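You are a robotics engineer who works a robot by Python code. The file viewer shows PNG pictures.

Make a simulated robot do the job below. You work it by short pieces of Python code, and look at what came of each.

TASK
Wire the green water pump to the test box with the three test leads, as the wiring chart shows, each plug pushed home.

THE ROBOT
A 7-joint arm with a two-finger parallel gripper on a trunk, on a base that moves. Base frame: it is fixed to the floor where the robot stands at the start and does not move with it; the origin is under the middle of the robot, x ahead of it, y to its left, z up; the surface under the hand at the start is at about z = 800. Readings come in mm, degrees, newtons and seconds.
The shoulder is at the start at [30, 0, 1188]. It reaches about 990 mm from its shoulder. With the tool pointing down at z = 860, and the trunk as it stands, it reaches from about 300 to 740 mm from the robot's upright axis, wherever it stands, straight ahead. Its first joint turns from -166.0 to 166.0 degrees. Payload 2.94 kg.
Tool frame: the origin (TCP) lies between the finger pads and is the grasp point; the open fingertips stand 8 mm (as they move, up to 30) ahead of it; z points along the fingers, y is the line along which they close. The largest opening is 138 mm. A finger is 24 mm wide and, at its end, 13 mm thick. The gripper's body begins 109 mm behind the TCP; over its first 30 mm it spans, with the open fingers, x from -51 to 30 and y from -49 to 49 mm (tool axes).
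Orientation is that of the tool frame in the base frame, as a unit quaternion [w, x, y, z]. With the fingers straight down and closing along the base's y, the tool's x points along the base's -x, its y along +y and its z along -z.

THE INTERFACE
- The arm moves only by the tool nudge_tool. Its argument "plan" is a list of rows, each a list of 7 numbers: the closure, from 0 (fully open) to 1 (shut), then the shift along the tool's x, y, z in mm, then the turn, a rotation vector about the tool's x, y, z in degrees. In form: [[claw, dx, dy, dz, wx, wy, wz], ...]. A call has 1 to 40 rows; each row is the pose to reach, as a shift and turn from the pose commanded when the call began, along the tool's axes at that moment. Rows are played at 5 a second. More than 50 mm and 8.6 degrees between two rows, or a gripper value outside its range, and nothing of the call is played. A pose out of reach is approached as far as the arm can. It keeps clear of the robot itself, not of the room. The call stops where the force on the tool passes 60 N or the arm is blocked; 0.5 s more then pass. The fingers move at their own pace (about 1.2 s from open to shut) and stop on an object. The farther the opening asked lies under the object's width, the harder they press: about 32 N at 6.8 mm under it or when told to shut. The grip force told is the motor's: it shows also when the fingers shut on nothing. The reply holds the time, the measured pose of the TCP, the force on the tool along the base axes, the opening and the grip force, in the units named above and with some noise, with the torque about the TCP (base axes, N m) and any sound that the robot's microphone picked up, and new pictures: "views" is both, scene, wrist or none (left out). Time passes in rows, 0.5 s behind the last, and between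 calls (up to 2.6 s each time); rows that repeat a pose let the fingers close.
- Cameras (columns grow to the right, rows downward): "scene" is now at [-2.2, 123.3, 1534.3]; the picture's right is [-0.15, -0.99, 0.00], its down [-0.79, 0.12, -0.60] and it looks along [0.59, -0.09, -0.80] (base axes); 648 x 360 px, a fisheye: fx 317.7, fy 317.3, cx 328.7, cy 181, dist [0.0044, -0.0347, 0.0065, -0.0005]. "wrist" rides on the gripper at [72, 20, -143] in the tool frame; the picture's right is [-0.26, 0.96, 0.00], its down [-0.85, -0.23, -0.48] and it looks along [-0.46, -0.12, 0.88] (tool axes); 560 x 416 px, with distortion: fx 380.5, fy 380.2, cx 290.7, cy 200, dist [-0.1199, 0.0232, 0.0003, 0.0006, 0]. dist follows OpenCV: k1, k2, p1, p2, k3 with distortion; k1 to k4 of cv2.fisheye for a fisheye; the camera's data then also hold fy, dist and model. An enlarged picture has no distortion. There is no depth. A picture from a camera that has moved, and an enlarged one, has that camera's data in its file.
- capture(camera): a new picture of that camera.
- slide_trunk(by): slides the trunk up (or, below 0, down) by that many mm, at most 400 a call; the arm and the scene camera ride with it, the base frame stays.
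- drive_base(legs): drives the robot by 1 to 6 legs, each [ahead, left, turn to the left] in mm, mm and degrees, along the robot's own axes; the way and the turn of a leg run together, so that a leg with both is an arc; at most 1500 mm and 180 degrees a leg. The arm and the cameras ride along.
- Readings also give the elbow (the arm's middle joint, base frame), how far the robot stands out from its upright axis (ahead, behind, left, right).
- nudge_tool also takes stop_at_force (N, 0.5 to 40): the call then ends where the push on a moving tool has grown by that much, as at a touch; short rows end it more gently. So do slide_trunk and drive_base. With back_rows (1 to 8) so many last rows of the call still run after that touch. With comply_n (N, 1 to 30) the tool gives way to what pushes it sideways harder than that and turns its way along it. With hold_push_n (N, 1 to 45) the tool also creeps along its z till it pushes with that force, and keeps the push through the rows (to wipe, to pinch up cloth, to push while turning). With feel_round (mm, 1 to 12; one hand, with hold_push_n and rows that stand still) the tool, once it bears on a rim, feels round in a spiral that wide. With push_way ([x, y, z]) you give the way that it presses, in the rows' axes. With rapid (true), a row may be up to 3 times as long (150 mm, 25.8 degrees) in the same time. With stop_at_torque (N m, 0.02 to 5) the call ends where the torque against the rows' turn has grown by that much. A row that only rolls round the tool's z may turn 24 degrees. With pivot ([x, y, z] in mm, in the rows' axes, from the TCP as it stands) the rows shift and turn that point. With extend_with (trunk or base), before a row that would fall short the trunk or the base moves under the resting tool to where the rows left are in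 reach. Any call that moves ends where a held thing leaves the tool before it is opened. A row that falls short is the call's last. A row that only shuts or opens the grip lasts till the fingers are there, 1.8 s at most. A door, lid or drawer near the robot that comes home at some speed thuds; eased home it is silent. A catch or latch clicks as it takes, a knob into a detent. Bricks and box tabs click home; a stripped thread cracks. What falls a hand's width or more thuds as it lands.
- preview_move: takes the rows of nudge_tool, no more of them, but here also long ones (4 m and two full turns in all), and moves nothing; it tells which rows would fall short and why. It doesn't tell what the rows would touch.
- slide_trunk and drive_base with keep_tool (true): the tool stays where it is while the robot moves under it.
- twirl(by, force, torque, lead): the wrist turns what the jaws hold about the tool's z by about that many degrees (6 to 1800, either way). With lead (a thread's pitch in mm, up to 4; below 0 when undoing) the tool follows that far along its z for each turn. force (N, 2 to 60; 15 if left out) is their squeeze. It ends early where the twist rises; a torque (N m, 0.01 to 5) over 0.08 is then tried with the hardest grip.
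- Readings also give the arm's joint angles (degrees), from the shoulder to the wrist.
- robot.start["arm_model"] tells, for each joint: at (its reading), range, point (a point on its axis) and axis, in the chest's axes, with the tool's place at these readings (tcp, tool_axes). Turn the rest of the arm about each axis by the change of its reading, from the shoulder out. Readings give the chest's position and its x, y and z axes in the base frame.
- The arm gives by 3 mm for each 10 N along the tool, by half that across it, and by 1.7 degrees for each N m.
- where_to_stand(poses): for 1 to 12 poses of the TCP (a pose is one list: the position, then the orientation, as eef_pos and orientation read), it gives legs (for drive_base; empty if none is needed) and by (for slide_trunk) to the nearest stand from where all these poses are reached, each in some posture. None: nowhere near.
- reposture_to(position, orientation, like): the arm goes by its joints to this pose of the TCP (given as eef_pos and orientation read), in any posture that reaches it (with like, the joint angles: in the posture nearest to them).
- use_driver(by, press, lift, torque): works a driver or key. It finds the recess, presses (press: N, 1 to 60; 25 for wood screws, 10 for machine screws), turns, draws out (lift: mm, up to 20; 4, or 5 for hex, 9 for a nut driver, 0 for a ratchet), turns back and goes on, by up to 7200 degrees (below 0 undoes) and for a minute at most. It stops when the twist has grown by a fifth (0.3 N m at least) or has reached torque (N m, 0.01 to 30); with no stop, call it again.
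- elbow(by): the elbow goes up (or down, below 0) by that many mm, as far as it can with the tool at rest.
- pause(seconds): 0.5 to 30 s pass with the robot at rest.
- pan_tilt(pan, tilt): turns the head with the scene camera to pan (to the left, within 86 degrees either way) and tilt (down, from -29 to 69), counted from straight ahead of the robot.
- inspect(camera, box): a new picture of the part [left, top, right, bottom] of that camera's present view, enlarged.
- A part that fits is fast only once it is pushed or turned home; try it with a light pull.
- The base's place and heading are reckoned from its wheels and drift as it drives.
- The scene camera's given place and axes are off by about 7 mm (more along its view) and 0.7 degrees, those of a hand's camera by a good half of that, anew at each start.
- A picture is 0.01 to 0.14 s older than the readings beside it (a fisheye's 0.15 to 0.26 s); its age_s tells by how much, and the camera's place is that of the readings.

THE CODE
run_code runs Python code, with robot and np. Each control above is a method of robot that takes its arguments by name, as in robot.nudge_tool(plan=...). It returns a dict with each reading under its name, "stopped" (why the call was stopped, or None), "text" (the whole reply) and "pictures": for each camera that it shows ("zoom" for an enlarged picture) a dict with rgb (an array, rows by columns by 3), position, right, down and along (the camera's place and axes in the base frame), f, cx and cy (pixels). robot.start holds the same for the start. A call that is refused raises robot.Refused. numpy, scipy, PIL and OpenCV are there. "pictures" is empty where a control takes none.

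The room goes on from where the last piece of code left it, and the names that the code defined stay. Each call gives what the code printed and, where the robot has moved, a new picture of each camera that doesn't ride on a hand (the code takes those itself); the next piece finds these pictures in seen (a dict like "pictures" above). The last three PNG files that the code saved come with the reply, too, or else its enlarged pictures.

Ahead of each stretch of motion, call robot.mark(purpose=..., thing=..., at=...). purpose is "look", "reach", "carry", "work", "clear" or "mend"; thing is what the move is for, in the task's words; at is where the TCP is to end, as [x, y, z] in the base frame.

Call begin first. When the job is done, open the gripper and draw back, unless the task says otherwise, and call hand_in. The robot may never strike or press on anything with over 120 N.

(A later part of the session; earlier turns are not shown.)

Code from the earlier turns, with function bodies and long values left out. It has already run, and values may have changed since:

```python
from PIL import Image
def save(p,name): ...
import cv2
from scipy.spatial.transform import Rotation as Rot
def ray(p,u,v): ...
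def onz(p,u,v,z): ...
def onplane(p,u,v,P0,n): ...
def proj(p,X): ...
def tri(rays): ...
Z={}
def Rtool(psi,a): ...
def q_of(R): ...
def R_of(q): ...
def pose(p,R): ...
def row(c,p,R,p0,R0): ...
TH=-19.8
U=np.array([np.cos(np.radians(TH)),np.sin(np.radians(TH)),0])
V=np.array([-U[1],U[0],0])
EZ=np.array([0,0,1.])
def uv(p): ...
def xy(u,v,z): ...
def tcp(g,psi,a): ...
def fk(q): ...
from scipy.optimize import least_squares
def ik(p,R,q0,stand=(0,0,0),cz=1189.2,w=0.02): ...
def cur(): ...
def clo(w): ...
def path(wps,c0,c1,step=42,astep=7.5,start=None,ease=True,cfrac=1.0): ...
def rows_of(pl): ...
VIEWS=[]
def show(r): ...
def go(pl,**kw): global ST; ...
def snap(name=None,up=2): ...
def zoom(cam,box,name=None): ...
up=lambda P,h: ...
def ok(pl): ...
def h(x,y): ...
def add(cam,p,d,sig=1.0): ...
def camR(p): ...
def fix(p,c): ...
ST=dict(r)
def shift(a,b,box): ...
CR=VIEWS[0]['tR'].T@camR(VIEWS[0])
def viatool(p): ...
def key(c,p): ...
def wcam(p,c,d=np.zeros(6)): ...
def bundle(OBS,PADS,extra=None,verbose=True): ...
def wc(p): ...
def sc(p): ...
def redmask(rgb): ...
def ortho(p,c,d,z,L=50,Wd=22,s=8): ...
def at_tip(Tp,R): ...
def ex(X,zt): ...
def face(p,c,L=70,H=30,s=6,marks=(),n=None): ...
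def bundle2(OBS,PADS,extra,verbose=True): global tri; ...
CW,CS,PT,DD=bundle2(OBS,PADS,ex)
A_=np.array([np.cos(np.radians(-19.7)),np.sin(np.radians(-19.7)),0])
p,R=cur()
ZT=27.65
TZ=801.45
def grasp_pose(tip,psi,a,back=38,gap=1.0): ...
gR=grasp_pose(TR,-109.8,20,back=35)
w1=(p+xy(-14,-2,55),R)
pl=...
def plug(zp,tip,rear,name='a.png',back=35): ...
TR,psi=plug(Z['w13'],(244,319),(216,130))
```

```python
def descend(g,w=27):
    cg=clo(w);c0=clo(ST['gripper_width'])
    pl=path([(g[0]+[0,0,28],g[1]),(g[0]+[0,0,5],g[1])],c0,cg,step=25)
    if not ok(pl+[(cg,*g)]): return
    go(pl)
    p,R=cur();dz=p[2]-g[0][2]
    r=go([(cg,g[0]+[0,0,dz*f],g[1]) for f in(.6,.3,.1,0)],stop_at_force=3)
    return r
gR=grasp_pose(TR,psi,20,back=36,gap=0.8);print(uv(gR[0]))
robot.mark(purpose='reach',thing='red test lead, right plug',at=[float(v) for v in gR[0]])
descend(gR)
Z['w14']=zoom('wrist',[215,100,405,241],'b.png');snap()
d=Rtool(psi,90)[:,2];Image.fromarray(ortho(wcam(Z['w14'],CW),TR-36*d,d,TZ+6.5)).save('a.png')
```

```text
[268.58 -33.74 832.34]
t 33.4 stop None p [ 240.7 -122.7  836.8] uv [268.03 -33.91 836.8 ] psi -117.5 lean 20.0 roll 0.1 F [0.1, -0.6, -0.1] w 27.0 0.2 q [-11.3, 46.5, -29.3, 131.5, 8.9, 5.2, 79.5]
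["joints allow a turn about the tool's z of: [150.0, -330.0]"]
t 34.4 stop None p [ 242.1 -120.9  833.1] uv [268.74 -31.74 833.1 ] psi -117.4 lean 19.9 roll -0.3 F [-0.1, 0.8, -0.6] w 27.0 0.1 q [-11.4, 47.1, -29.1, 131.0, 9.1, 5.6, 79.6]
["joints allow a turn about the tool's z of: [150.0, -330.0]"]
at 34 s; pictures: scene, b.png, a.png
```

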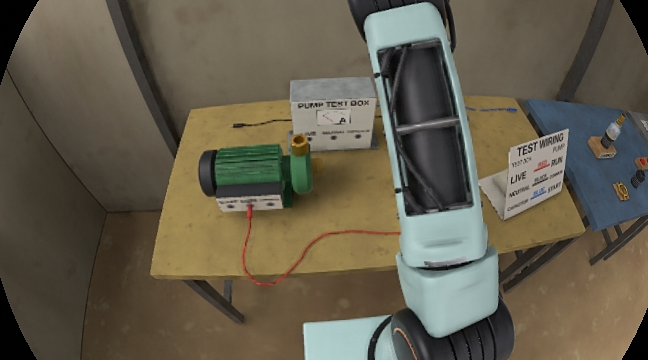

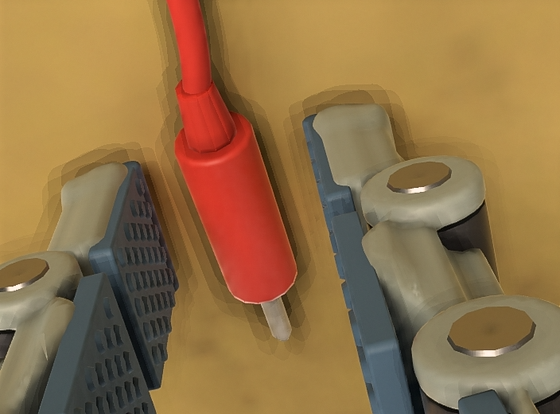

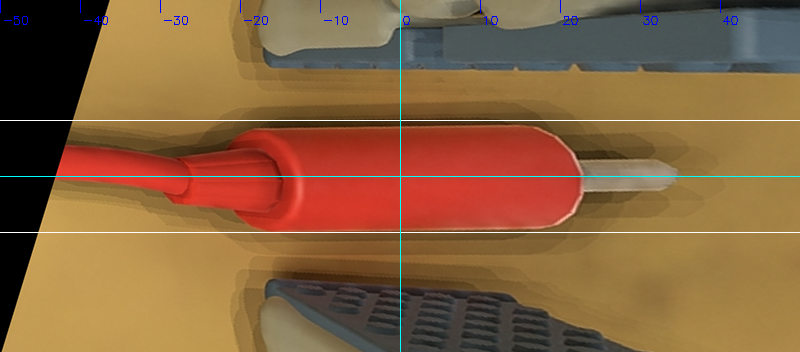

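```python
p,R=cur()
go([(1.0,p,R)])
Z['w15']=zoom('wrist',[215,100,405,241],'b.png')
def box_pts(x,y,z,n=5): return np.array(np.meshgrid(np.linspace(*x,n),np.linspace(*y,n),np.linspace(*z,n))).reshape(3,-1).T
def hand(w=27):
    H=dict(body=box_pts((-51,30),(-49,49),(-175,-109),9),cam=np.array([80,22,-158])+box_pts((-20,20),(-20,20),(-20,20))@CR.T,bracket=box_pts((30,75),(0,30),(-185,-160)),wrist=box_pts((-48,48),(-48,48),(-320,-175),6))
    f=np.vstack([box_pts((-12,12),(w/2,w/2+13),(8,28)),box_pts((-15,15),(w/2,w/2+20),(-10,8)),box_pts((-17,17),(w/2,w/2+26),(-45,-10)),box_pts((-17,17),(15,48),(-109,-45))])
    H['finger']=np.vstack([f,f*[1,-1,1]]);return H
def dbox(Q,lo,hi): return np.linalg.norm(np.maximum(np.maximum(np.array(lo)-Q,Q-np.array(hi)),0),axis=1)
def dists(Q):
    o=dict(box=dbox(Q,(572,109,800),(669,337,1005)),term=dbox(Q,(353,369,838),(410,532,901)))
    o['outlet']=np.hypot(np.maximum(np.hypot(Q[:,0]-444,Q[:,1]-315)-21,0),np.maximum(Q[:,2]-992,0))
    rr=np.hypot(Q[:,0]-444,Q[:,2]-872)
    o['volute']=np.hypot(np.maximum(rr-68,0),np.maximum(np.maximum(288-Q[:,1],Q[:,1]-345),0))
    o['inlet']=np.hypot(np.maximum(rr-20,0),np.maximum(np.maximum(255-Q[:,1],Q[:,1]-300),0))
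    o['motor']=np.hypot(np.maximum(rr-68,0),np.maximum(np.maximum(345-Q[:,1],Q[:,1]-590),0))
    o['wall']=895-Q[:,0];o['chart']=dbox(Q,(130,-560,800),(500,-195,1010))
    return o
MUV=np.array([U,V,EZ])
def clear(pl,w=27,lim=25):
    best={}
    for i,(c,p,R) in enumerate(pl):
        for n,Pn in hand(w).items():
            for k,dv in dists((p+Pn@R.T)@MUV.T).items():
                m=dv.min()
                if m<best.get((n,k),(lim,))[0]: best[(n,k)]=(round(float(m),1),i+1)
    return best
def rolled(psi,a,roll):
    ax=Rtool(psi,90)[:,2];return Rot.from_rotvec(ax*np.radians(roll)).as_matrix()@Rtool(psi,a)
LIV=xy(572,294.1,860.8)
Rg0=Rtool(-117.5,20);Z['w14']['tR']=Rg0
TIP=Rg0.T@(onz(wcam(Z['w14'],CW),285,340,TZ+6.5)-Z['w14']['tp']);print('TIP',TIP)
for roll in (0,20,30,40):
    Rr=rolled(TH,20,roll)
    print(roll,Rr[:,2]@MUV.T,clear([(1,at_tip(LIV+s*U,Rr),Rr) for s in(-25,-10,0,19)],lim=35))
```

```text
t 35.2 stop None p [ 242.  -120.9  833.1] uv [268.65 -31.78 833.1 ] psi -117.4 lean 19.9 roll -0.3 F [-0.3, -0.5, 0.4] w 12.6 31.8 q [-11.4, 47.1, -29.0, 131.0, 9.1, 5.6, 79.6]
['mean force: [-0.26, -0.04, 0.05]', "joints allow a turn about the tool's z of: [150.0, -330.0]"]
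TIP [-34.31   0.39  39.25]
0 [ 0.34  0.   -0.94] {('body', 'outlet'): (0.0, 1), ('cam', 'outlet'): (0.0, 4), ('bracket', 'outlet'): (18.9, 4), ('finger', 'outlet'): (0.0, 1), ('finger', 'volute'): (0.0, 1), ('finger', 'inlet'): (21.8, 1), ('finger', 'motor'): (3.3, 2), ('finger', 'box'): (5.8, 4), ('body', 'box'): (16.0, 4)}
20 [ 0.34  0.32 -0.88] {('body', 'outlet'): (0.0, 1), ('finger', 'outlet'): (0.0, 1), ('finger', 'volute'): (0.0, 1), ('finger', 'inlet'): (17.7, 1), ('finger', 'motor'): (24.0, 2), ('cam', 'outlet'): (9.0, 4), ('finger', 'box'): (5.8, 4), ('body', 'box'): (16.0, 4)}
30 [ 0.34  0.47 -0.81] {('body', 'outlet'): (17.1, 2), ('finger', 'outlet'): (6.3, 1), ('finger', 'volute'): (0.0, 1), ('finger', 'inlet'): (15.9, 1), ('finger', 'motor'): (25.7, 1), ('finger', 'box'): (5.8, 4), ('body', 'box'): (16.0, 4), ('cam', 'outlet'): (27.4, 4)}
40 [ 0.34  0.6  -0.72] {('finger', 'outlet'): (14.4, 1), ('finger', 'volute'): (0.0, 1), ('finger', 'inlet'): (14.7, 1), ('finger', 'motor'): (27.5, 1), ('finger', 'box'): (5.8, 4), ('body', 'box'): (16.0, 4)}
at 35 s; pictures: scene, b.png
```

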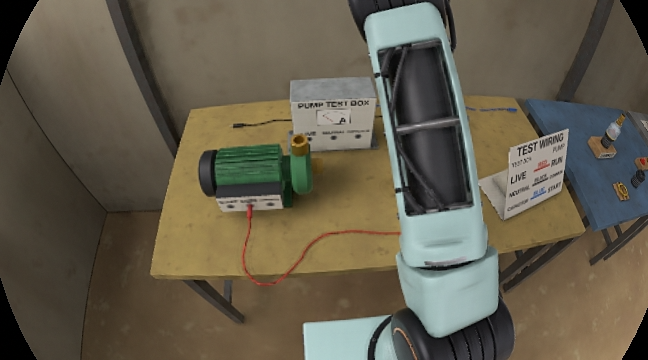

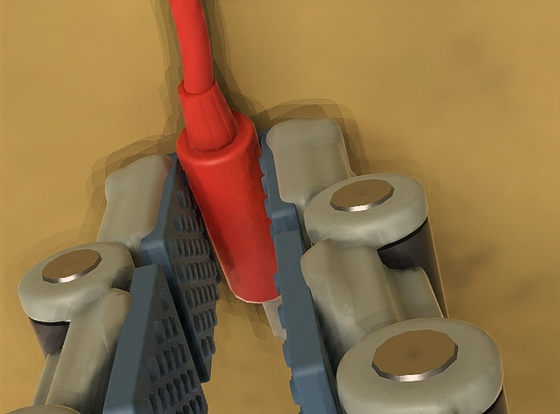

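```python
Z['s15']=zoom('scene',[268,122,348,202])
def overlay(p,circles,up=1,segs=()):
    im=cv2.resize(p['rgb'],None,fx=up,fy=up,interpolation=cv2.INTER_CUBIC)
    for (cu,v,cz,r,col) in circles:
        pts=np.array([proj(p,xy(cu+r*np.cos(t),v,cz+r*np.sin(t))) for t in np.linspace(0,2*np.pi,60)])
        cv2.polylines(im,[np.round(((pts+.5)*up-.5)*16).astype(np.int32)],True,col,1,cv2.LINE_AA,4)
    return im
C=[(444,315,872,68,(255,0,0)),(444,288,872,55,(0,0,255)),(444,258,872,16,(255,0,255))]
Image.fromarray(overlay(sc(Z['s15']),C)).save('a.png')
Image.fromarray(overlay(wc(VIEWS[2]),C,4)[250:1000,1550:]).save('b.png')
Image.fromarray(overlay(wc(VIEWS[3]),C,3)[400:1150,200:850]).save('c.png')
```

```text
at 35 s; pictures: a.png, b.png, c.png
```

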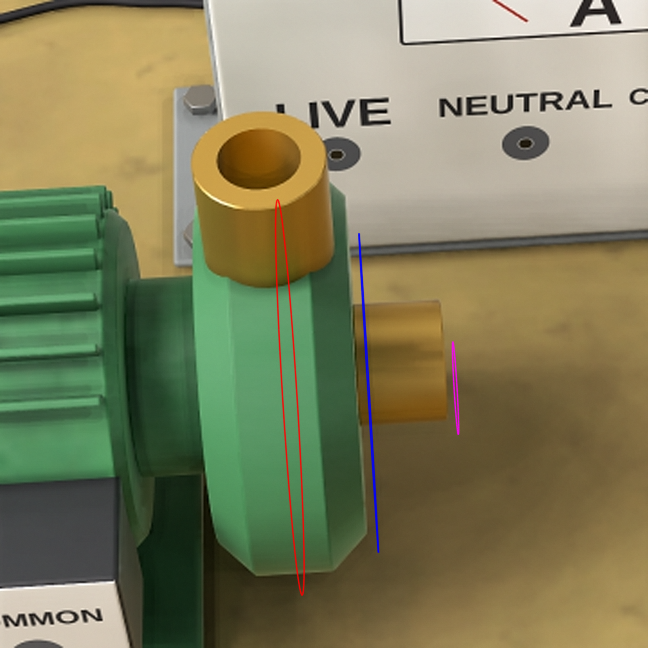

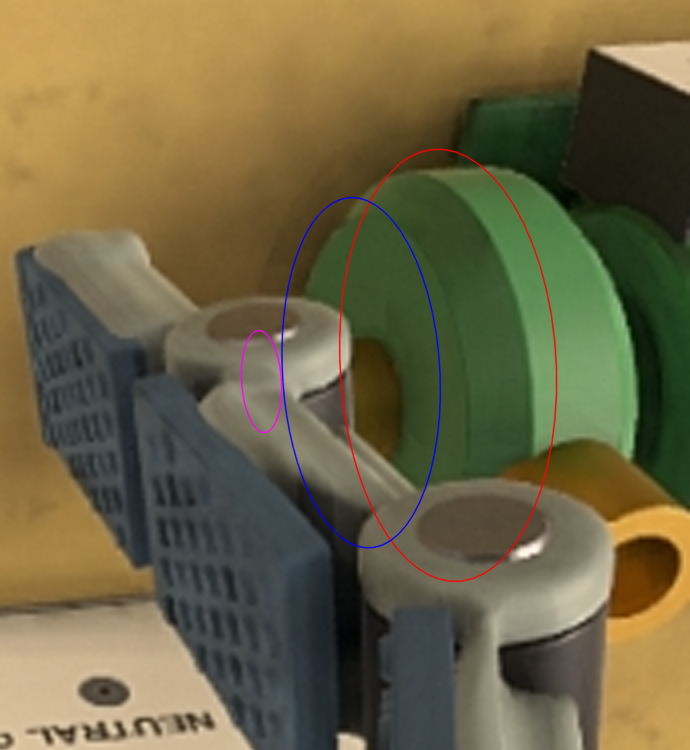

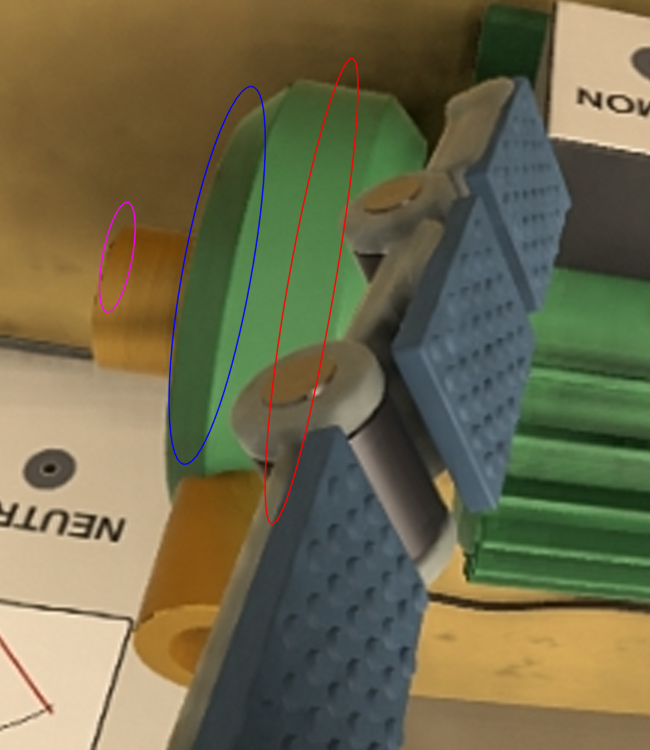

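```python
s15,v2,v3=sc(Z['s15']),wc(VIEWS[2]),wc(VIEWS[3])
f2=lambda x,y:((x+1550+.5)/4-.5,(y+250+.5)/4-.5);f3=lambda x,y:((x+200+.5)/3-.5,(y+400+.5)/3-.5)
band=[(s15,q) for q in((333,571),(322,450),(312,300))]+[(v2,f2(*q)) for q in((440,174),(480,215),(510,285),(528,360),(535,450))]+[(v3,f3(*q)) for q in((297,82),(270,140),(245,230),(222,330),(208,430))]
facec=[(v2,f2(*q)) for q in((430,265),(455,330),(467,400),(465,465))]+[(v3,f3(*q)) for q in((240,122),(205,190),(180,290),(167,400))]+[(s15,q) for q in((367,528),(354,330),(346,200))]
inl=[(s15,q) for q in((440,300),(447,418))]+[(v3,f3(*q)) for q in((125,229),(100,280),(94,340),(100,368))]
outl=[(s15,q) for q in((192,162),(327,158),(258,112),(261,209))]+[(v2,f2(*q)) for q in((650,508),(625,640),(672,600))]+[(v3,f3(*q)) for q in((134,640),(185,603),(190,686))]
ts=np.linspace(0,2*np.pi,720)
def cd(obs,Pn):
    r=[]
    for p_,q in obs:
        o,d=ray(p_,*q);r.append(np.linalg.norm(np.cross(Pn-o,d),axis=1).min())
    return r
def circ(cu,v,cz,r): return np.outer(cu+r*np.cos(ts),U)+v*V+np.outer(cz+r*np.sin(ts),EZ)
def f(x):
    cu,cz,vb,rb,vf,rf,vi,ri,vo,zo,ro=x
    return np.r_[cd(band,circ(cu,vb,cz,rb)),cd(facec,circ(cu,vf,cz,rf)),cd(inl,circ(cu,vi,cz,ri)),cd(outl,np.outer(cu+ro*np.cos(ts),U)+np.outer(vo+ro*np.sin(ts),V)+zo*EZ)]
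s=least_squares(f,[455,877,304,68,291,55,262,20,317,985,20],loss='soft_l1',diff_step=1e-4);print(s.x,np.round(s.fun,1))
cu,cz,vb,rb,vf,rf,vi,ri,vo,zo,ro=s.x
C=[(cu,vb,cz,rb,(255,0,0)),(cu,vf,cz,rf,(0,0,255)),(cu,vi,cz,ri,(255,0,255))]
Image.fromarray(overlay(s15,C)).save('a.png')
Image.fromarray(overlay(v2,C,4)[250:1000,1550:]).save('b.png')
Image.fromarray(overlay(v3,C,3)[400:1150,200:850]).save('c.png')
```

```text
[450.48 880.41 303.29  71.74 290.52  59.65 261.12  22.   316.13 983.01
  20.99] [0.1 0.1 0.3 0.6 0.1 1.  0.7 0.4 0.6 0.3 0.2 0.4 0.5 0.5 0.3 0.2 0.1 0.4
 1.  1.  0.3 0.6 0.6 0.9 0.1 0.1 0.8 0.6 0.2 0.1 0.5 0.8 0.6 0.3 0.2 0.4
 2.2 0.7 0.  0.8]
at 35 s; pictures: a.png, b.png, c.png
```

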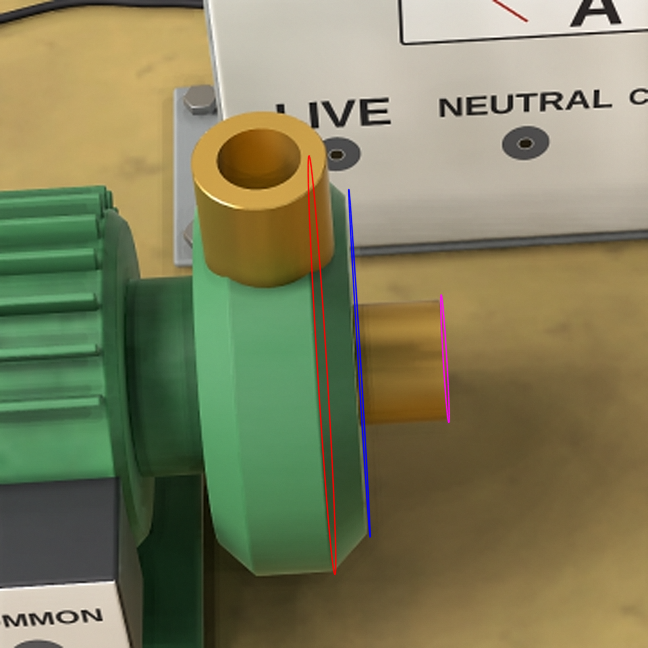

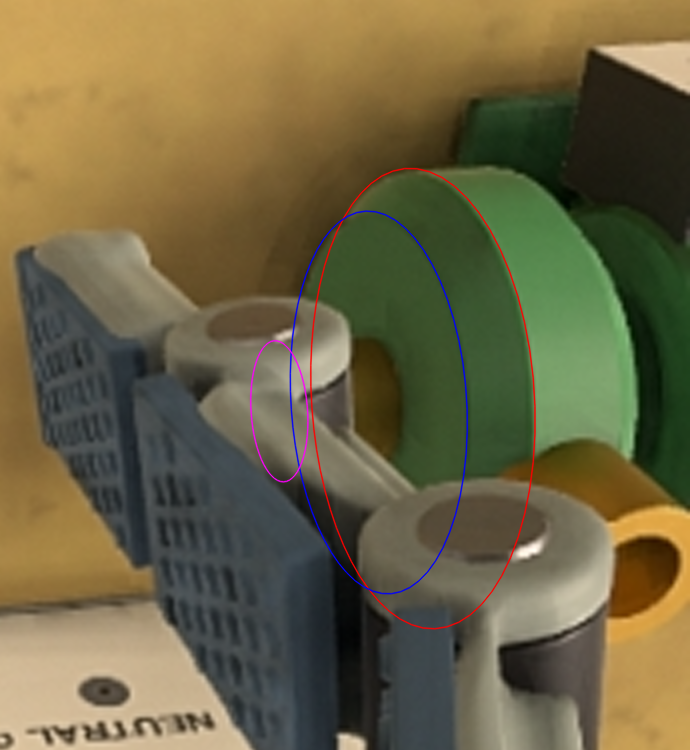

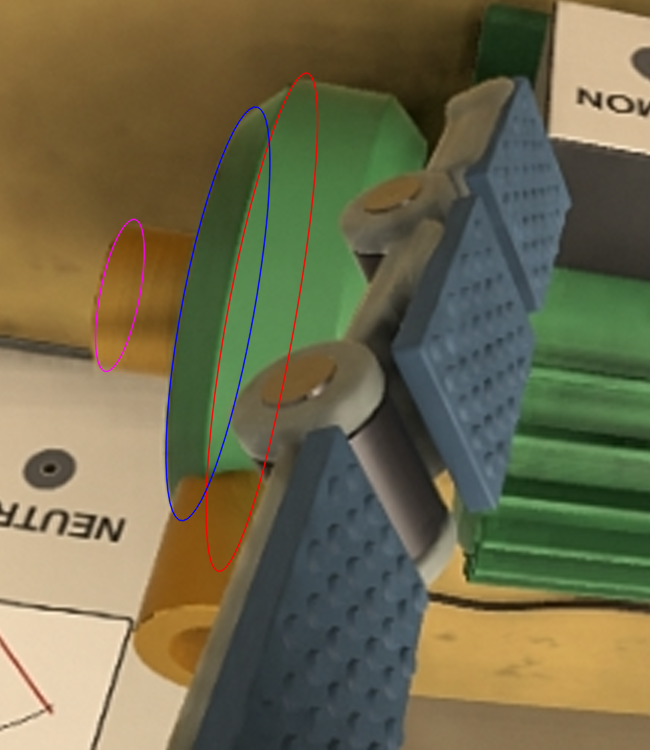

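```python
def tray(p,u,v):
    q=dict(p);q['tp']=np.zeros(3);q['tR']=np.eye(3);return ray(wcam(q,CW),u,v)
def sym(p,a,b):
    o1,d1=tray(p,*a);o2,d2=tray(p,*b);M=np.array([1,-1,1]);return tri([(o1,d1),(o2*M,d2*M)])
V8=[v for v in VIEWS if np.allclose(v['tp'],Z['w8']['tp'])][0]
print('hinge1',sym(V8,h(676,331),h(477,379)),'hinge2',sym(V8,h(713,440),h(437,500)))
def tx(p,q,x): o,d=tray(p,*q);return o+d*(x-o[0])/d[0]
print('h1 rim',tx(Z['w15'],(427,200),12),tx(Z['w15'],(305,215),12),'tip outer',tx(Z['w15'],(343,122),10),tx(Z['w15'],(107,180),10),'h2 rim',tx(Z['w15'],(502,355),13),tx(Z['w15'],(338,385),13))
print('prox',tx(V8,h(1000,785),13),tx(V8,h(275,810),13))
```

```text
hinge1 (array([13.46, 19.59, -9.59]), [0.026489929947458947, 0.026489929947483934]) hinge2 (array([ 12.98,  20.83, -48.34]), [0.08020885481554477, 0.08020885481553938])
h1 rim [ 12.    27.67 -13.31] [12.   12.19 -9.02] tip outer [10.   20.1  26.85] [ 10.   -19.61  27.53] h2 rim [ 13.    28.76 -52.56] [ 13.    13.14 -51.55]
prox [  13.     35.42 -106.11] [ 13.   -29.29 -97.64]
at 35 s; pictures: none, as the robot has not moved
```

```python
def hand(w=12.8):
    e=(w-12.8)/2
    H=dict(body=box_pts((-51,30),(-49,49),(-175,-109),9),cam=np.array([80,22,-158])+box_pts((-20,20),(-20,20),(-20,20))@CR.T,bracket=box_pts((30,75),(0,30),(-185,-160)),wrist=box_pts((-52,52),(-52,52),(-320,-175),6))
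    f=np.vstack([box_pts((-12,12),(6.4+e,20+e),(-2,28),7),box_pts((-14,14),(6.4+e,28+e),(-18,-2)),box_pts((-14,14),(6.4+e,30+e),(-58,-18),6),box_pts((-14,14),(12,38+e/2),(-109,-58))])
    H['finger']=np.vstack([f,f*[1,-1,1]]);return H
def dists(Q):
    o=dict(box=dbox(Q,(572,109,800),(669,337,1005)),term=dbox(Q,(353,369,838),(410,532,901)))
    o['outlet']=np.hypot(np.maximum(np.hypot(Q[:,0]-450.5,Q[:,1]-316)-21,0),np.maximum(Q[:,2]-984,0))
    rr=np.hypot(Q[:,0]-450.5,Q[:,2]-880.4);av=np.abs(Q[:,1]-316)
    o['volute']=np.maximum(np.maximum(rr-72,av-25.5),(rr+av-85)/np.sqrt(2))
    o['inlet']=np.hypot(np.maximum(rr-22,0),np.maximum(np.maximum(261-Q[:,1],Q[:,1]-300),0))
    o['motor']=np.hypot(np.maximum(rr-68,0),np.maximum(np.maximum(345-Q[:,1],Q[:,1]-590),0))
    o['wall']=895-Q[:,0];o['chart']=dbox(Q,(130,-560,800),(500,-195,1010));o['table']=Q[:,2]-TZ
    return o
TIP[1]=0.0
for roll in (35,45,55,65,75):
  for yaw in (0,5,8):
    Rr=rolled(TH+yaw,20,roll);ax=Rtool(TH+yaw,90)[:,2];Tp=LIV-2*U
    rel=dists(np.array([Tp-63*ax,Tp-53*ax,Tp-75*ax])@MUV.T)['volute']-[3,6.5,2]
    print(roll,yaw,'relief/barrel/cable',rel,{k:v[0] for k,v in clear([(1,at_tip(Tp,Rr),Rr)],w=12.8,lim=30).items()})
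```

```text
35 0 relief/barrel/cable [-5.33 -2.1  -5.6 ] {('body', 'outlet'): 28.8, ('finger', 'box'): 26.8, ('finger', 'volute'): -8.1}
35 5 relief/barrel/cable [-1.11  1.31  0.94] {('body', 'box'): 26.1, ('finger', 'box'): 25.1, ('finger', 'volute'): -4.9}
35 8 relief/barrel/cable [2.17 3.47 4.84] {('body', 'box'): 19.5, ('finger', 'box'): 24.1, ('finger', 'volute'): -2.8}
45 0 relief/barrel/cable [-5.33 -2.1  -5.6 ] {('finger', 'box'): 26.8, ('finger', 'volute'): -3.6, ('finger', 'inlet'): 29.9}
45 5 relief/barrel/cable [-1.11  1.31  0.94] {('body', 'box'): 24.9, ('finger', 'box'): 25.3, ('finger', 'volute'): -2.4}
45 8 relief/barrel/cable [2.17 3.47 4.84] {('body', 'box'): 17.6, ('finger', 'box'): 24.3, ('finger', 'volute'): -1.3}
55 0 relief/barrel/cable [-5.33 -2.1  -5.6 ] {('finger', 'box'): 26.8, ('finger', 'volute'): -1.7}
55 5 relief/barrel/cable [-1.11  1.31  0.94] {('body', 'box'): 24.1, ('finger', 'box'): 25.5, ('finger', 'volute'): -0.8}
55 8 relief/barrel/cable [2.17 3.47 4.84] {('body', 'box'): 16.2, ('finger', 'box'): 24.6, ('finger', 'volute'): -1.0}
65 0 relief/barrel/cable [-5.33 -2.1  -5.6 ] {('finger', 'box'): 26.8, ('finger', 'volute'): -1.1}
65 5 relief/barrel/cable [-1.11  1.31  0.94] {('body', 'box'): 23.6, ('finger', 'box'): 25.7, ('finger', 'volute'): -0.6}
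65 8 relief/barrel/cable [2.17 3.47 4.84] {('body', 'box'): 15.5, ('finger', 'box'): 25.0, ('finger', 'volute'): 0.9}
75 0 relief/barrel/cable [-5.33 -2.1  -5.6 ] {('finger', 'box'): 26.8, ('finger', 'volute'): 0.2}
75 5 relief/barrel/cable [-1.11  1.31  0.94] {('body', 'box'): 23.6, ('finger', 'box'): 26.0, ('finger', 'volute'): 1.6}
75 8 relief/barrel/cable [2.17 3.47 4.84] {('body', 'box'): 15.4, ('finger', 'box'): 25.5, ('finger', 'volute'): 3.2}
at 35 s; pictures: none, as the robot has not moved
```

```python
ROLL=76
Rs=rolled(TH+8,20,ROLL);stage=at_tip(LIV-14*U-45*V,Rs);print(uv(stage))
p,R=cur()
wps=[(p+xy(8,4,50),rolled(-112,20,2)),(xy(380,40,925),rolled(-66,20,28)),(xy(485,150,895),rolled(-24,20,64)),(stage,Rs)]
pl=path(wps,1,1,step=36,astep=7.5)
fin=[(1,at_tip(LIV-3*U,Rs),Rs),(1,at_tip(LIV+19*U,rolled(TH,20,ROLL)),rolled(TH,20,ROLL))]
print(len(pl),ok(pl+fin),clear(pl,12.8,30))
q=np.array(ST['joint angles']);stand=ST['robot x, y, heading']
for i,(c,p_,R_) in enumerate(pl+fin):
    q,e=ik(p_,R_,q,stand);pts=fk(q)[2];Rb=Rot.from_euler('z',stand[2],degrees=True).as_matrix()
    if i%2==0 or i>=len(pl)-1: print(i+1,np.round(q),round(e,1),'elbow',np.round(uv(Rb@pts[3]+[stand[0],stand[1],1189])),'wrist',np.round(uv(Rb@pts[5]+[stand[0],stand[1],1189])))
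```

```text
[516.18 218.58 866.88]
20 True {('finger', 'table'): (18.5, 1), ('body', 'box'): (29.4, 20)}
1 [-13.  44. -30. 133.   8.   6.  79.] 0.0 elbow [ 222.  194. 1427.] wrist [ 278.   61. 1106.]
3 [-12.  34. -30. 138.   2.   1.  72.] 0.0 elbow [ 175.  180. 1473.] wrist [ 255.   63. 1151.]
5 [  1.  27. -20. 142.  -9.  -8.  68.] 0.0 elbow [ 146.  138. 1494.] wrist [ 234.   55. 1164.]
7 [ 15.  26.  -7. 142. -24. -16.  68.] 0.0 elbow [ 133.   99. 1499.] wrist [ 227.   43. 1164.]
9 [ 25.  29.  -0. 141. -41. -24.  70.] 0.0 elbow [ 137.   67. 1489.] wrist [ 229.   26. 1152.]
11 [ 35.  35.   7. 134. -67. -31.  83.] 0.0 elbow [ 146.   20. 1466.] wrist [ 248.  -13. 1131.]
13 [ 38.  43.   8. 124. -86. -41.  93.] 0.0 elbow [ 170.  -12. 1429.] wrist [ 281.  -46. 1097.]
15 [ 38.  53.   8. 112. -99. -52.  99.] 0.0 elbow [ 201.  -33. 1378.] wrist [ 327.  -67. 1051.]
17 [  35.   64.   10.   97. -107.  -63.  104.] 0.0 elbow [ 236.  -38. 1314.] wrist [387. -71. 998.]
19 [  30.   76.   11.   80. -113.  -72.  112.] 0.0 elbow [ 267.  -21. 1242.] wrist [447. -47. 940.]
20 [  29.   79.   12.   77. -113.  -74.  113.] 0.0 elbow [ 272.  -16. 1226.] wrist [459. -40. 929.]
21 [  26.   79.   14.   78. -111.  -70.  113.] 0.0 elbow [ 282.    4. 1226.] wrist [470.   5. 929.]
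22 [  27.   78.   16.   83. -103.  -64.  108.] 0.0 elbow [ 279.   -1. 1234.] wrist [452.  22. 929.]
at 35 s; pictures: scene
```

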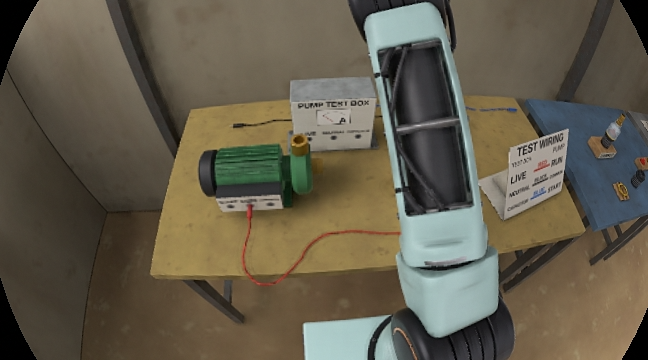

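```python
robot.mark(purpose='carry',thing='red test lead, plug to test box socket LIVE',at=[float(v) for v in stage])
go(pl);snap('a.png')
Z['w16']=zoom('wrist',[215,100,405,241],'b.png');Z['s16']=zoom('scene',[282,105,352,175],'c.png')
```

```text
t 37.0 stop stopped in row 7: the held thing left the tool; the commanded pose is now the measured one p [ 302.4 -110.   913.6] uv [321.78  -1.06 913.6 ] psi -89.5 lean 17.2 roll 14.9 F [0.1, 0.8, -0.2] w 0.1 24.0 q [5.8, 26.1, -14.8, 142.1, -8.0, -10.1, 62.6]
["joints allow a turn about the tool's z of: [240.0, -340.0]", 'stopped in row 7: the held thing left the tool; the commanded pose is now the measured one']
at 37 s; pictures: scene, a.png, b.png, c.png
```

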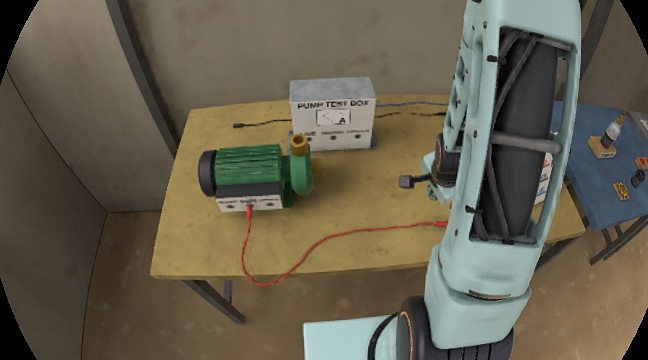

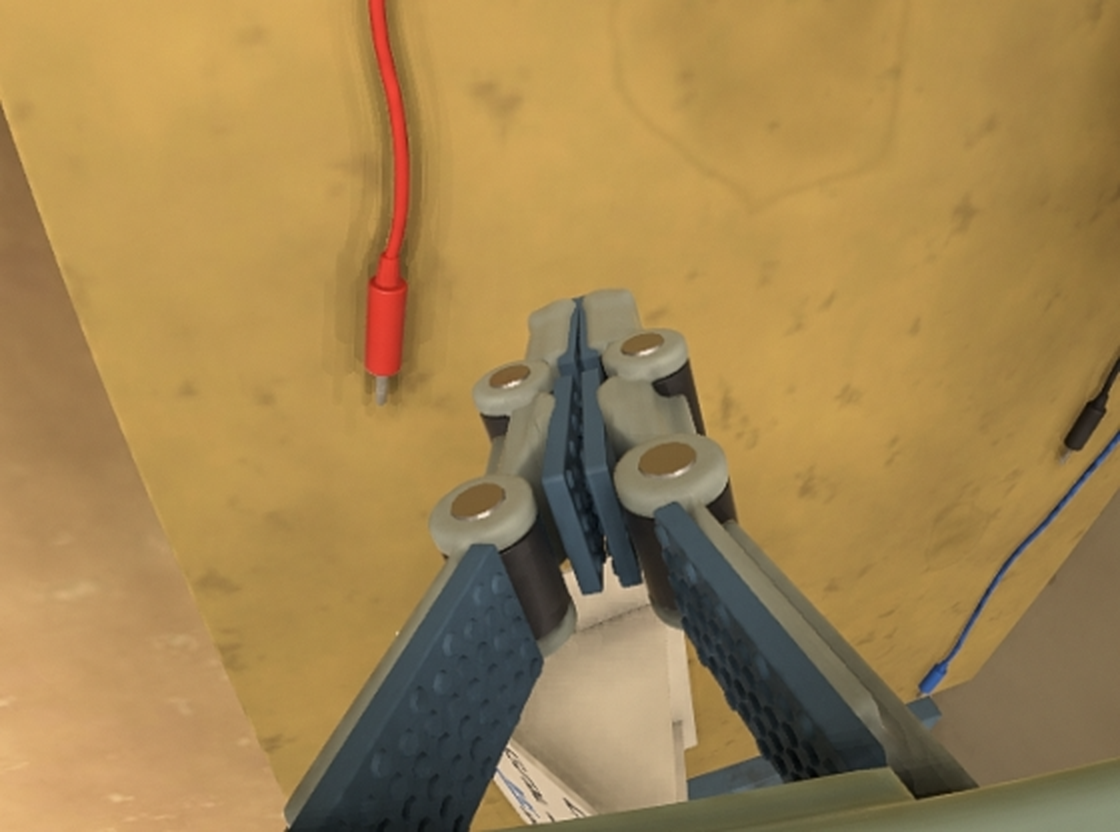

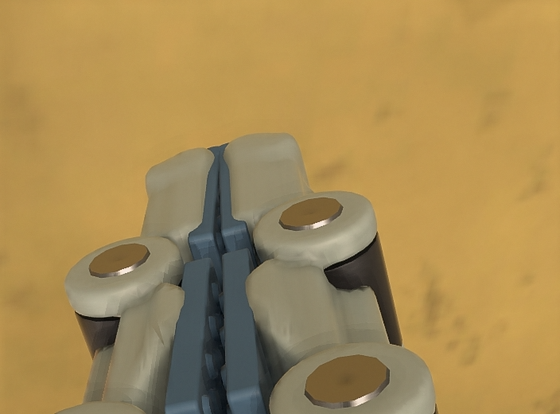

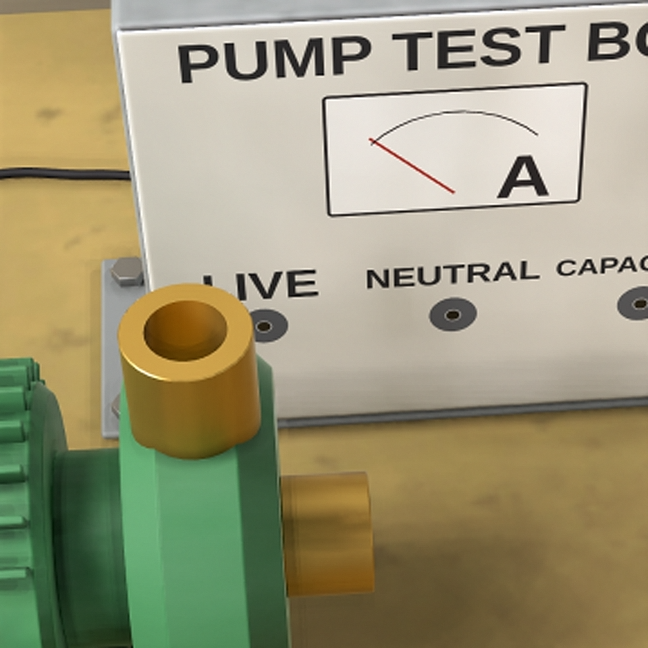

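```python
Z['w17']=zoom('wrist',[130,105,270,209],'b.png')
for nm,zp,qs,w in (('open27',Z['w14'],((137,161),(304,118)),27),('shut12.6',Z['w15'],((176,154),(259,133)),12.6),('open27.8',Z['w6'],((137,207),(305,164)),27.8),('shut12.8',Z['w7'],((177,199),(259,178)),12.8),('0',Z['w16'],((218,146),),0)):
    print(nm,[tx(zp,q,12) for q in qs])
Image.fromarray(np.hstack([cv2.resize(Z['w7']['rgb'][120:400,110:370],None,fx=2,fy=2,interpolation=cv2.INTER_CUBIC),cv2.resize(Z['w15']['rgb'][76:356,110:370],None,fx=2,fy=2,interpolation=cv2.INTER_CUBIC)])).save('c.png')
```

```text
open27 [array([ 12.  , -13.78,  27.29]), array([12.  , 14.22, 27.59])]
shut12.6 [array([12.  , -7.08, 25.95]), array([12.  ,  6.74, 25.94])]
open27.8 [array([ 12.  , -13.76,  26.5 ]), array([12.  , 14.36, 26.69])]
shut12.8 [array([12.  , -6.91, 25.51]), array([12.  ,  6.75, 25.62])]
0 [array([12.  , -0.04, 24.75])]
at 37 s; pictures: b.png, c.png
```

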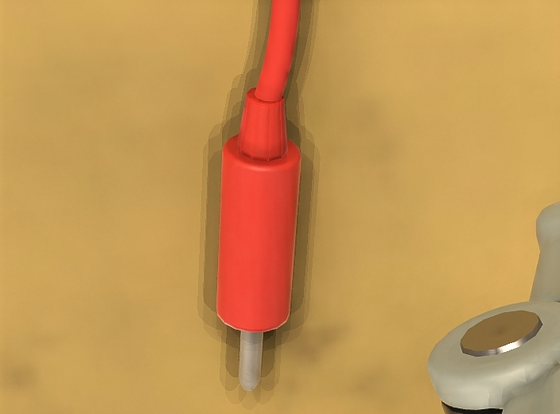

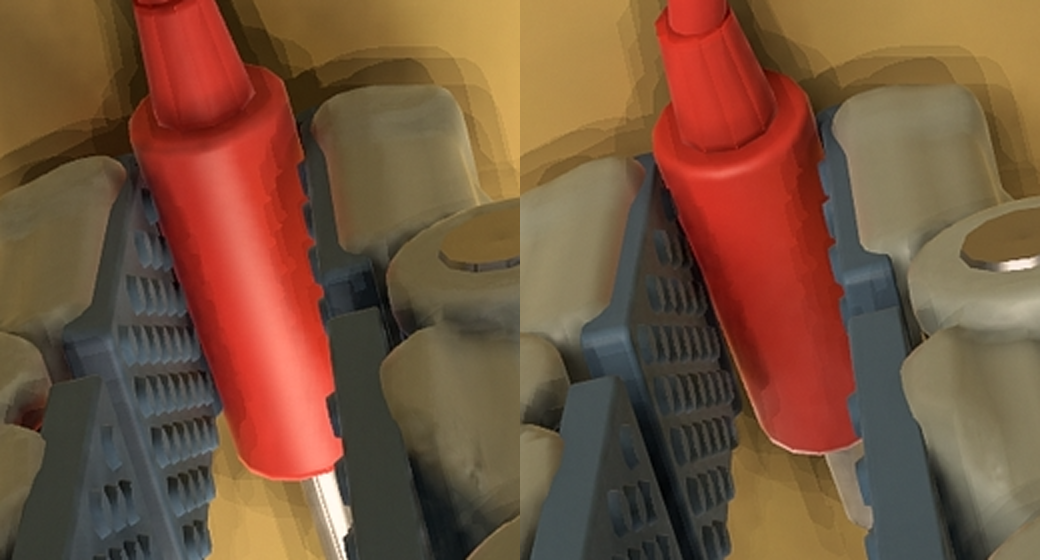

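```python
TR,psi=plug(Z['w17'],(248,391),(265,97))
gR=grasp_pose(TR,psi,18,back=35,gap=0);print(uv(gR[0]))
robot.mark(purpose='mend',thing='red test lead, right plug that slipped out',at=[float(v) for v in gR[0]])
pl=path([(gR[0]+[0,0,35],gR[1]),(gR[0]+[0,0,6],gR[1])],1,clo(26),step=22,cfrac=0.4)
print(len(pl),[np.round(uv(x[1])) for x in pl])
if ok(pl+[(clo(26),*gR)]):
    go(pl);Z['w18']=zoom('wrist',[215,100,405,241],'b.png')
    d=Rtool(psi,90)[:,2];Image.fromarray(ortho(wcam(Z['w18'],CW),TR-35*d,d,TZ+6.5)).save('c.png')
```

```text
tip [284.1  -86.48 807.95] len 62.38602534759042 psi -117.26410235393234
[289.64 -44.2  831.45]
8 [array([316.,  -8., 912.]), array([307., -21., 906.]), array([299., -32., 897.]), array([293., -40., 886.]), array([290., -44., 873.]), array([290., -44., 858.]), array([290., -44., 844.]), array([290., -44., 837.])]
t 39.0 stop None p [ 257.3 -140.6  836.9] uv [289.72 -45.13 836.9 ] psi -117.4 lean 18.0 roll -0.0 F [0.0, 0.2, 0.0] w 25.6 0.0 q [-6.7, 46.1, -27.3, 127.2, 10.0, 8.7, 75.3]
["joints allow a turn about the tool's z of: [150.0, -320.0]"]
at 39 s; pictures: scene, a.png, b.png, c.png
```

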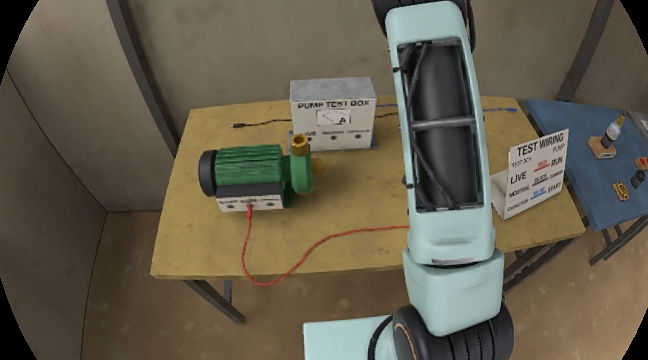

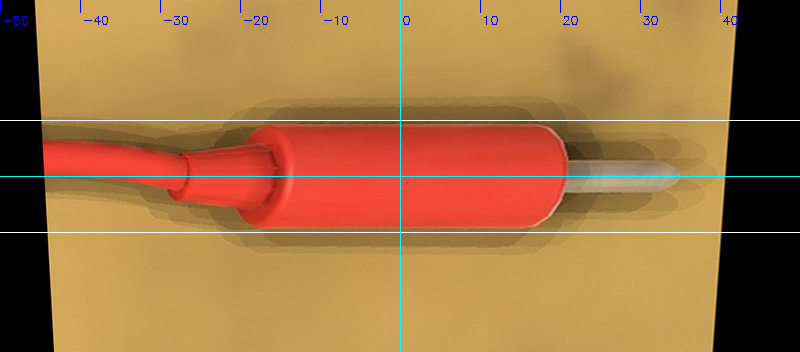

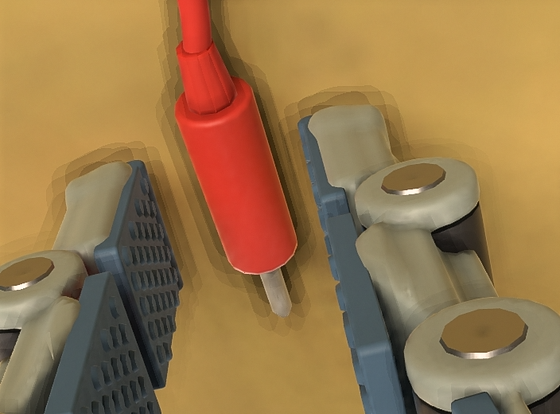

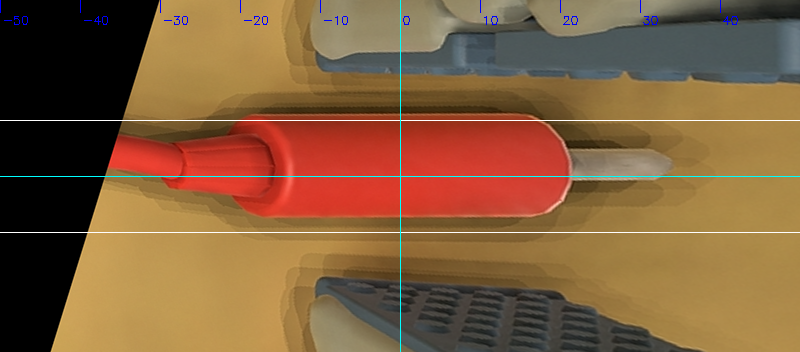

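```python
def settle_on(g,w=20,zlow=-3.5):
    p,R=cur();cg=clo(w);dz=p[2]-g[0][2]
    zs=[dz*.6,dz*.3]+list(np.arange(.6,zlow-.01,-.8))
    c0=clo(ST['gripper_width'])
    return go([((c0+cg)/2 if i==0 else cg,g[0]+[0,0,z],g[1]) for i,z in enumerate(zs)],stop_at_force=2.5)
g=(gR[0]+1.4*gR[1][:,1]-1.0*d,gR[1])
r=settle_on(g)
Z['w19']=zoom('wrist',[215,100,405,241],'b.png')
Image.fromarray(ortho(wcam(Z['w19'],CW),TR-35*d,d,TZ+6.5)).save('c.png')
```

```text
t 41.2 stop stopped in row 8: the force on the tool changed by as much as was asked; the commanded pose now lies on the row's line, as far along as the tool got p [ 258.1 -138.2  830.5] uv [289.65 -42.6  830.5 ] psi -117.3 lean 17.9 roll -0.0 F [0.2, 0.1, -0.2] w 19.9 0.0 q [-6.6, 47.1, -26.8, 126.8, 10.4, 8.1, 75.5]
["joints allow a turn about the tool's z of: [150.0, -320.0]", "stopped in row 8: the force on the tool changed by as much as was asked; the commanded pose now lies on the row's line, as far along as the tool got"]
at 41 s; pictures: scene, b.png, c.png
```

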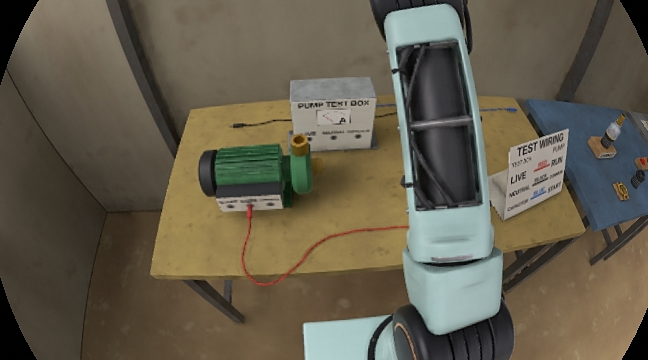

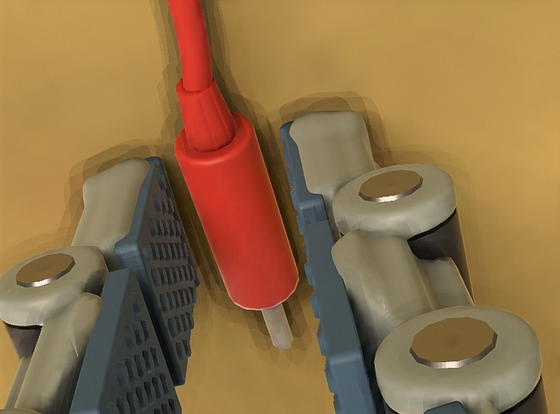

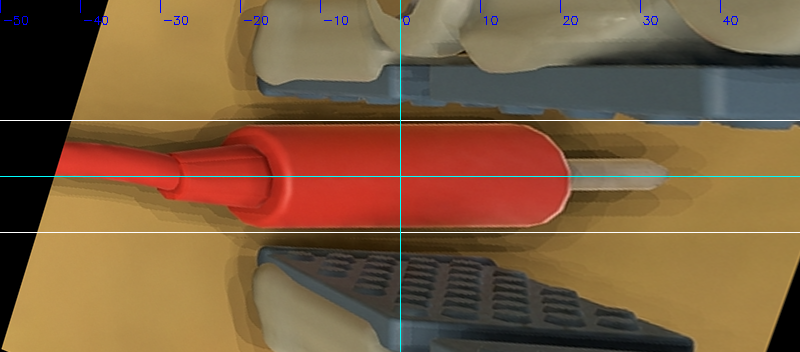

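```python
def shut(dz=1.3):
    p,R=cur();return go([(1.0,p-[0,0,dz],R)]*3)
shut()
Z['w20']=zoom('wrist',[215,100,405,241],'b.png')
Image.fromarray(ortho(wcam(Z['w20'],CW),TR-35*d,d,TZ+6.5)).save('c.png')
```

```text
t 41.8 stop None p [ 260.  -138.   831.3] uv [291.37 -41.77 831.3 ] psi -117.3 lean 17.8 roll 0.1 F [0.9, 0.1, 2.3] w 12.5 30.9 q [-6.6, 47.2, -26.7, 126.8, 10.4, 8.0, 75.5]
['mean force: [0.02, 0.31, 2.04]', "joints allow a turn about the tool's z of: [150.0, -320.0]"]
at 42 s; pictures: scene, b.png, c.png
```

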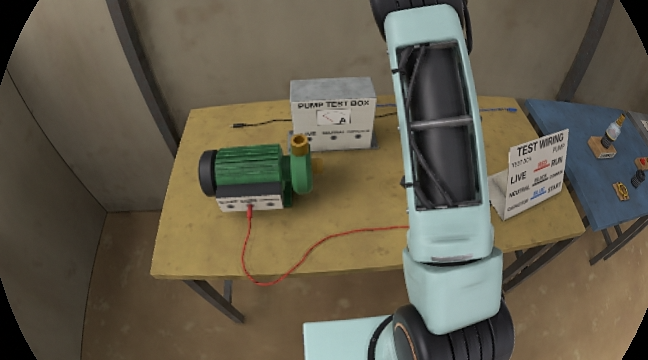

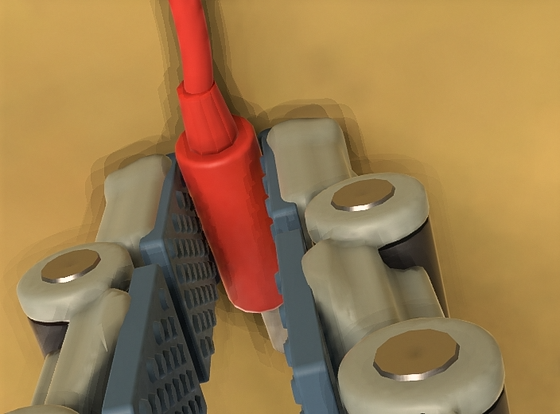

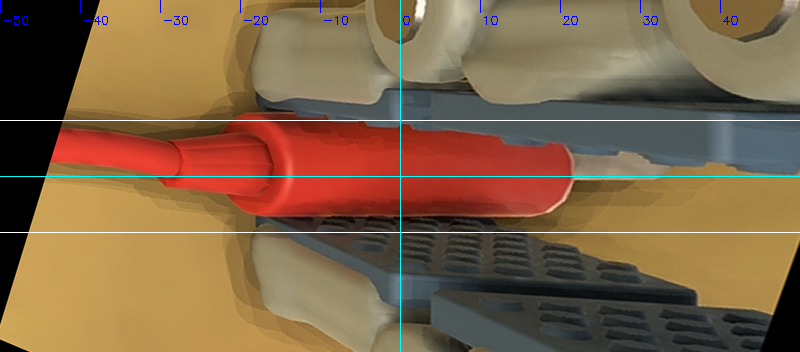

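```python
def tip_in_tool(zp,q,a,ztip=26.4):
    R=Rtool(0,a);pp=dict(zp);pp['tR']=R;pp['tp']=np.array([0,0,ztip*np.cos(np.radians(a))+12*np.sin(np.radians(a))])
    return R.T@(onz(wcam(pp,CW),*q,6.5)-pp['tp'])
TIP=tip_in_tool(Z['w19'],(285,351),18);print(TIP)
TIP[1]=0
ROLL=76;Rs=rolled(TH+7,18,ROLL);stage=at_tip(LIV-14*U-45*V,Rs)
robot.mark(purpose='carry',thing='red test lead, plug to test box socket LIVE',at=[float(v) for v in stage])
p,R=cur()
pl=path([(p+xy(2,1,22),R),(p+xy(14,8,45),rolled(-111,18,3))],1,1,step=14,astep=3)
go(pl);Z['w21']=zoom('wrist',[215,100,405,241],'b.png')
```

```text
[-33.79   0.3   34.44]
t 43.3 stop None p [ 273.5 -136.3  874.6] uv [303.5 -35.6 874.6] psi -111.0 lean 17.7 roll 2.7 F [-0.4, 0.0, -0.3] w 12.5 31.6 q [-9.4, 39.2, -29.1, 130.4, 7.3, 7.8, 71.9]
["joints allow a turn about the tool's z of: [160.0, -320.0]"]
at 43 s; pictures: scene, b.png
```

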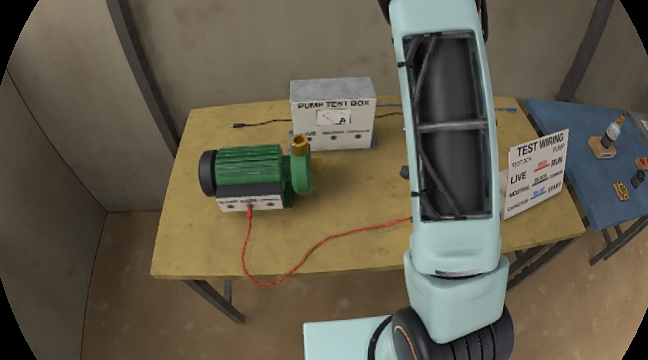

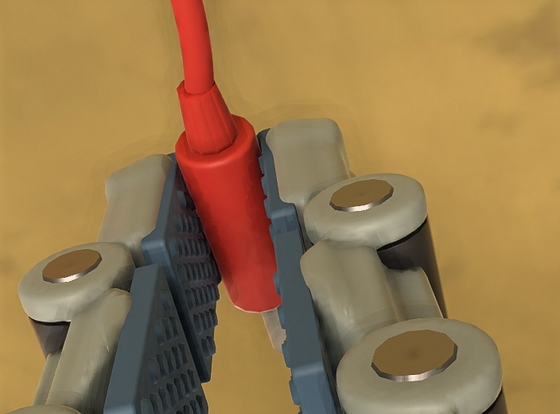

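```python
wps=[(xy(385,40,910),rolled(-66,18,30)),(xy(485,150,892),rolled(-24,18,64)),(stage,Rs)]
pl=path(wps,1,1,step=30,astep=6)
print(len(pl),clear(pl,12.8,30))
if ok(pl):
    go(pl);snap('a.png')
    Z['w22']=zoom('wrist',[215,100,405,241],'b.png');Z['s22']=zoom('scene',[282,105,362,185],'c.png')
```

```text
23 {('body', 'box'): (24.8, 23)}
t 48.4 stop None p [564.1  35.  866.1] uv [518.9  224.01 866.1 ] psi -12.0 lean 4.7 roll 75.6 F [-0.2, 0.8, 0.0] w 12.5 31.4 q [38.2, 82.0, 27.5, 76.2, -129.5, -64.4, 120.1]
["joints allow a turn about the tool's z of: [60.0, -310.0]"]
at 48 s; pictures: scene, a.png, b.png, c.png
```

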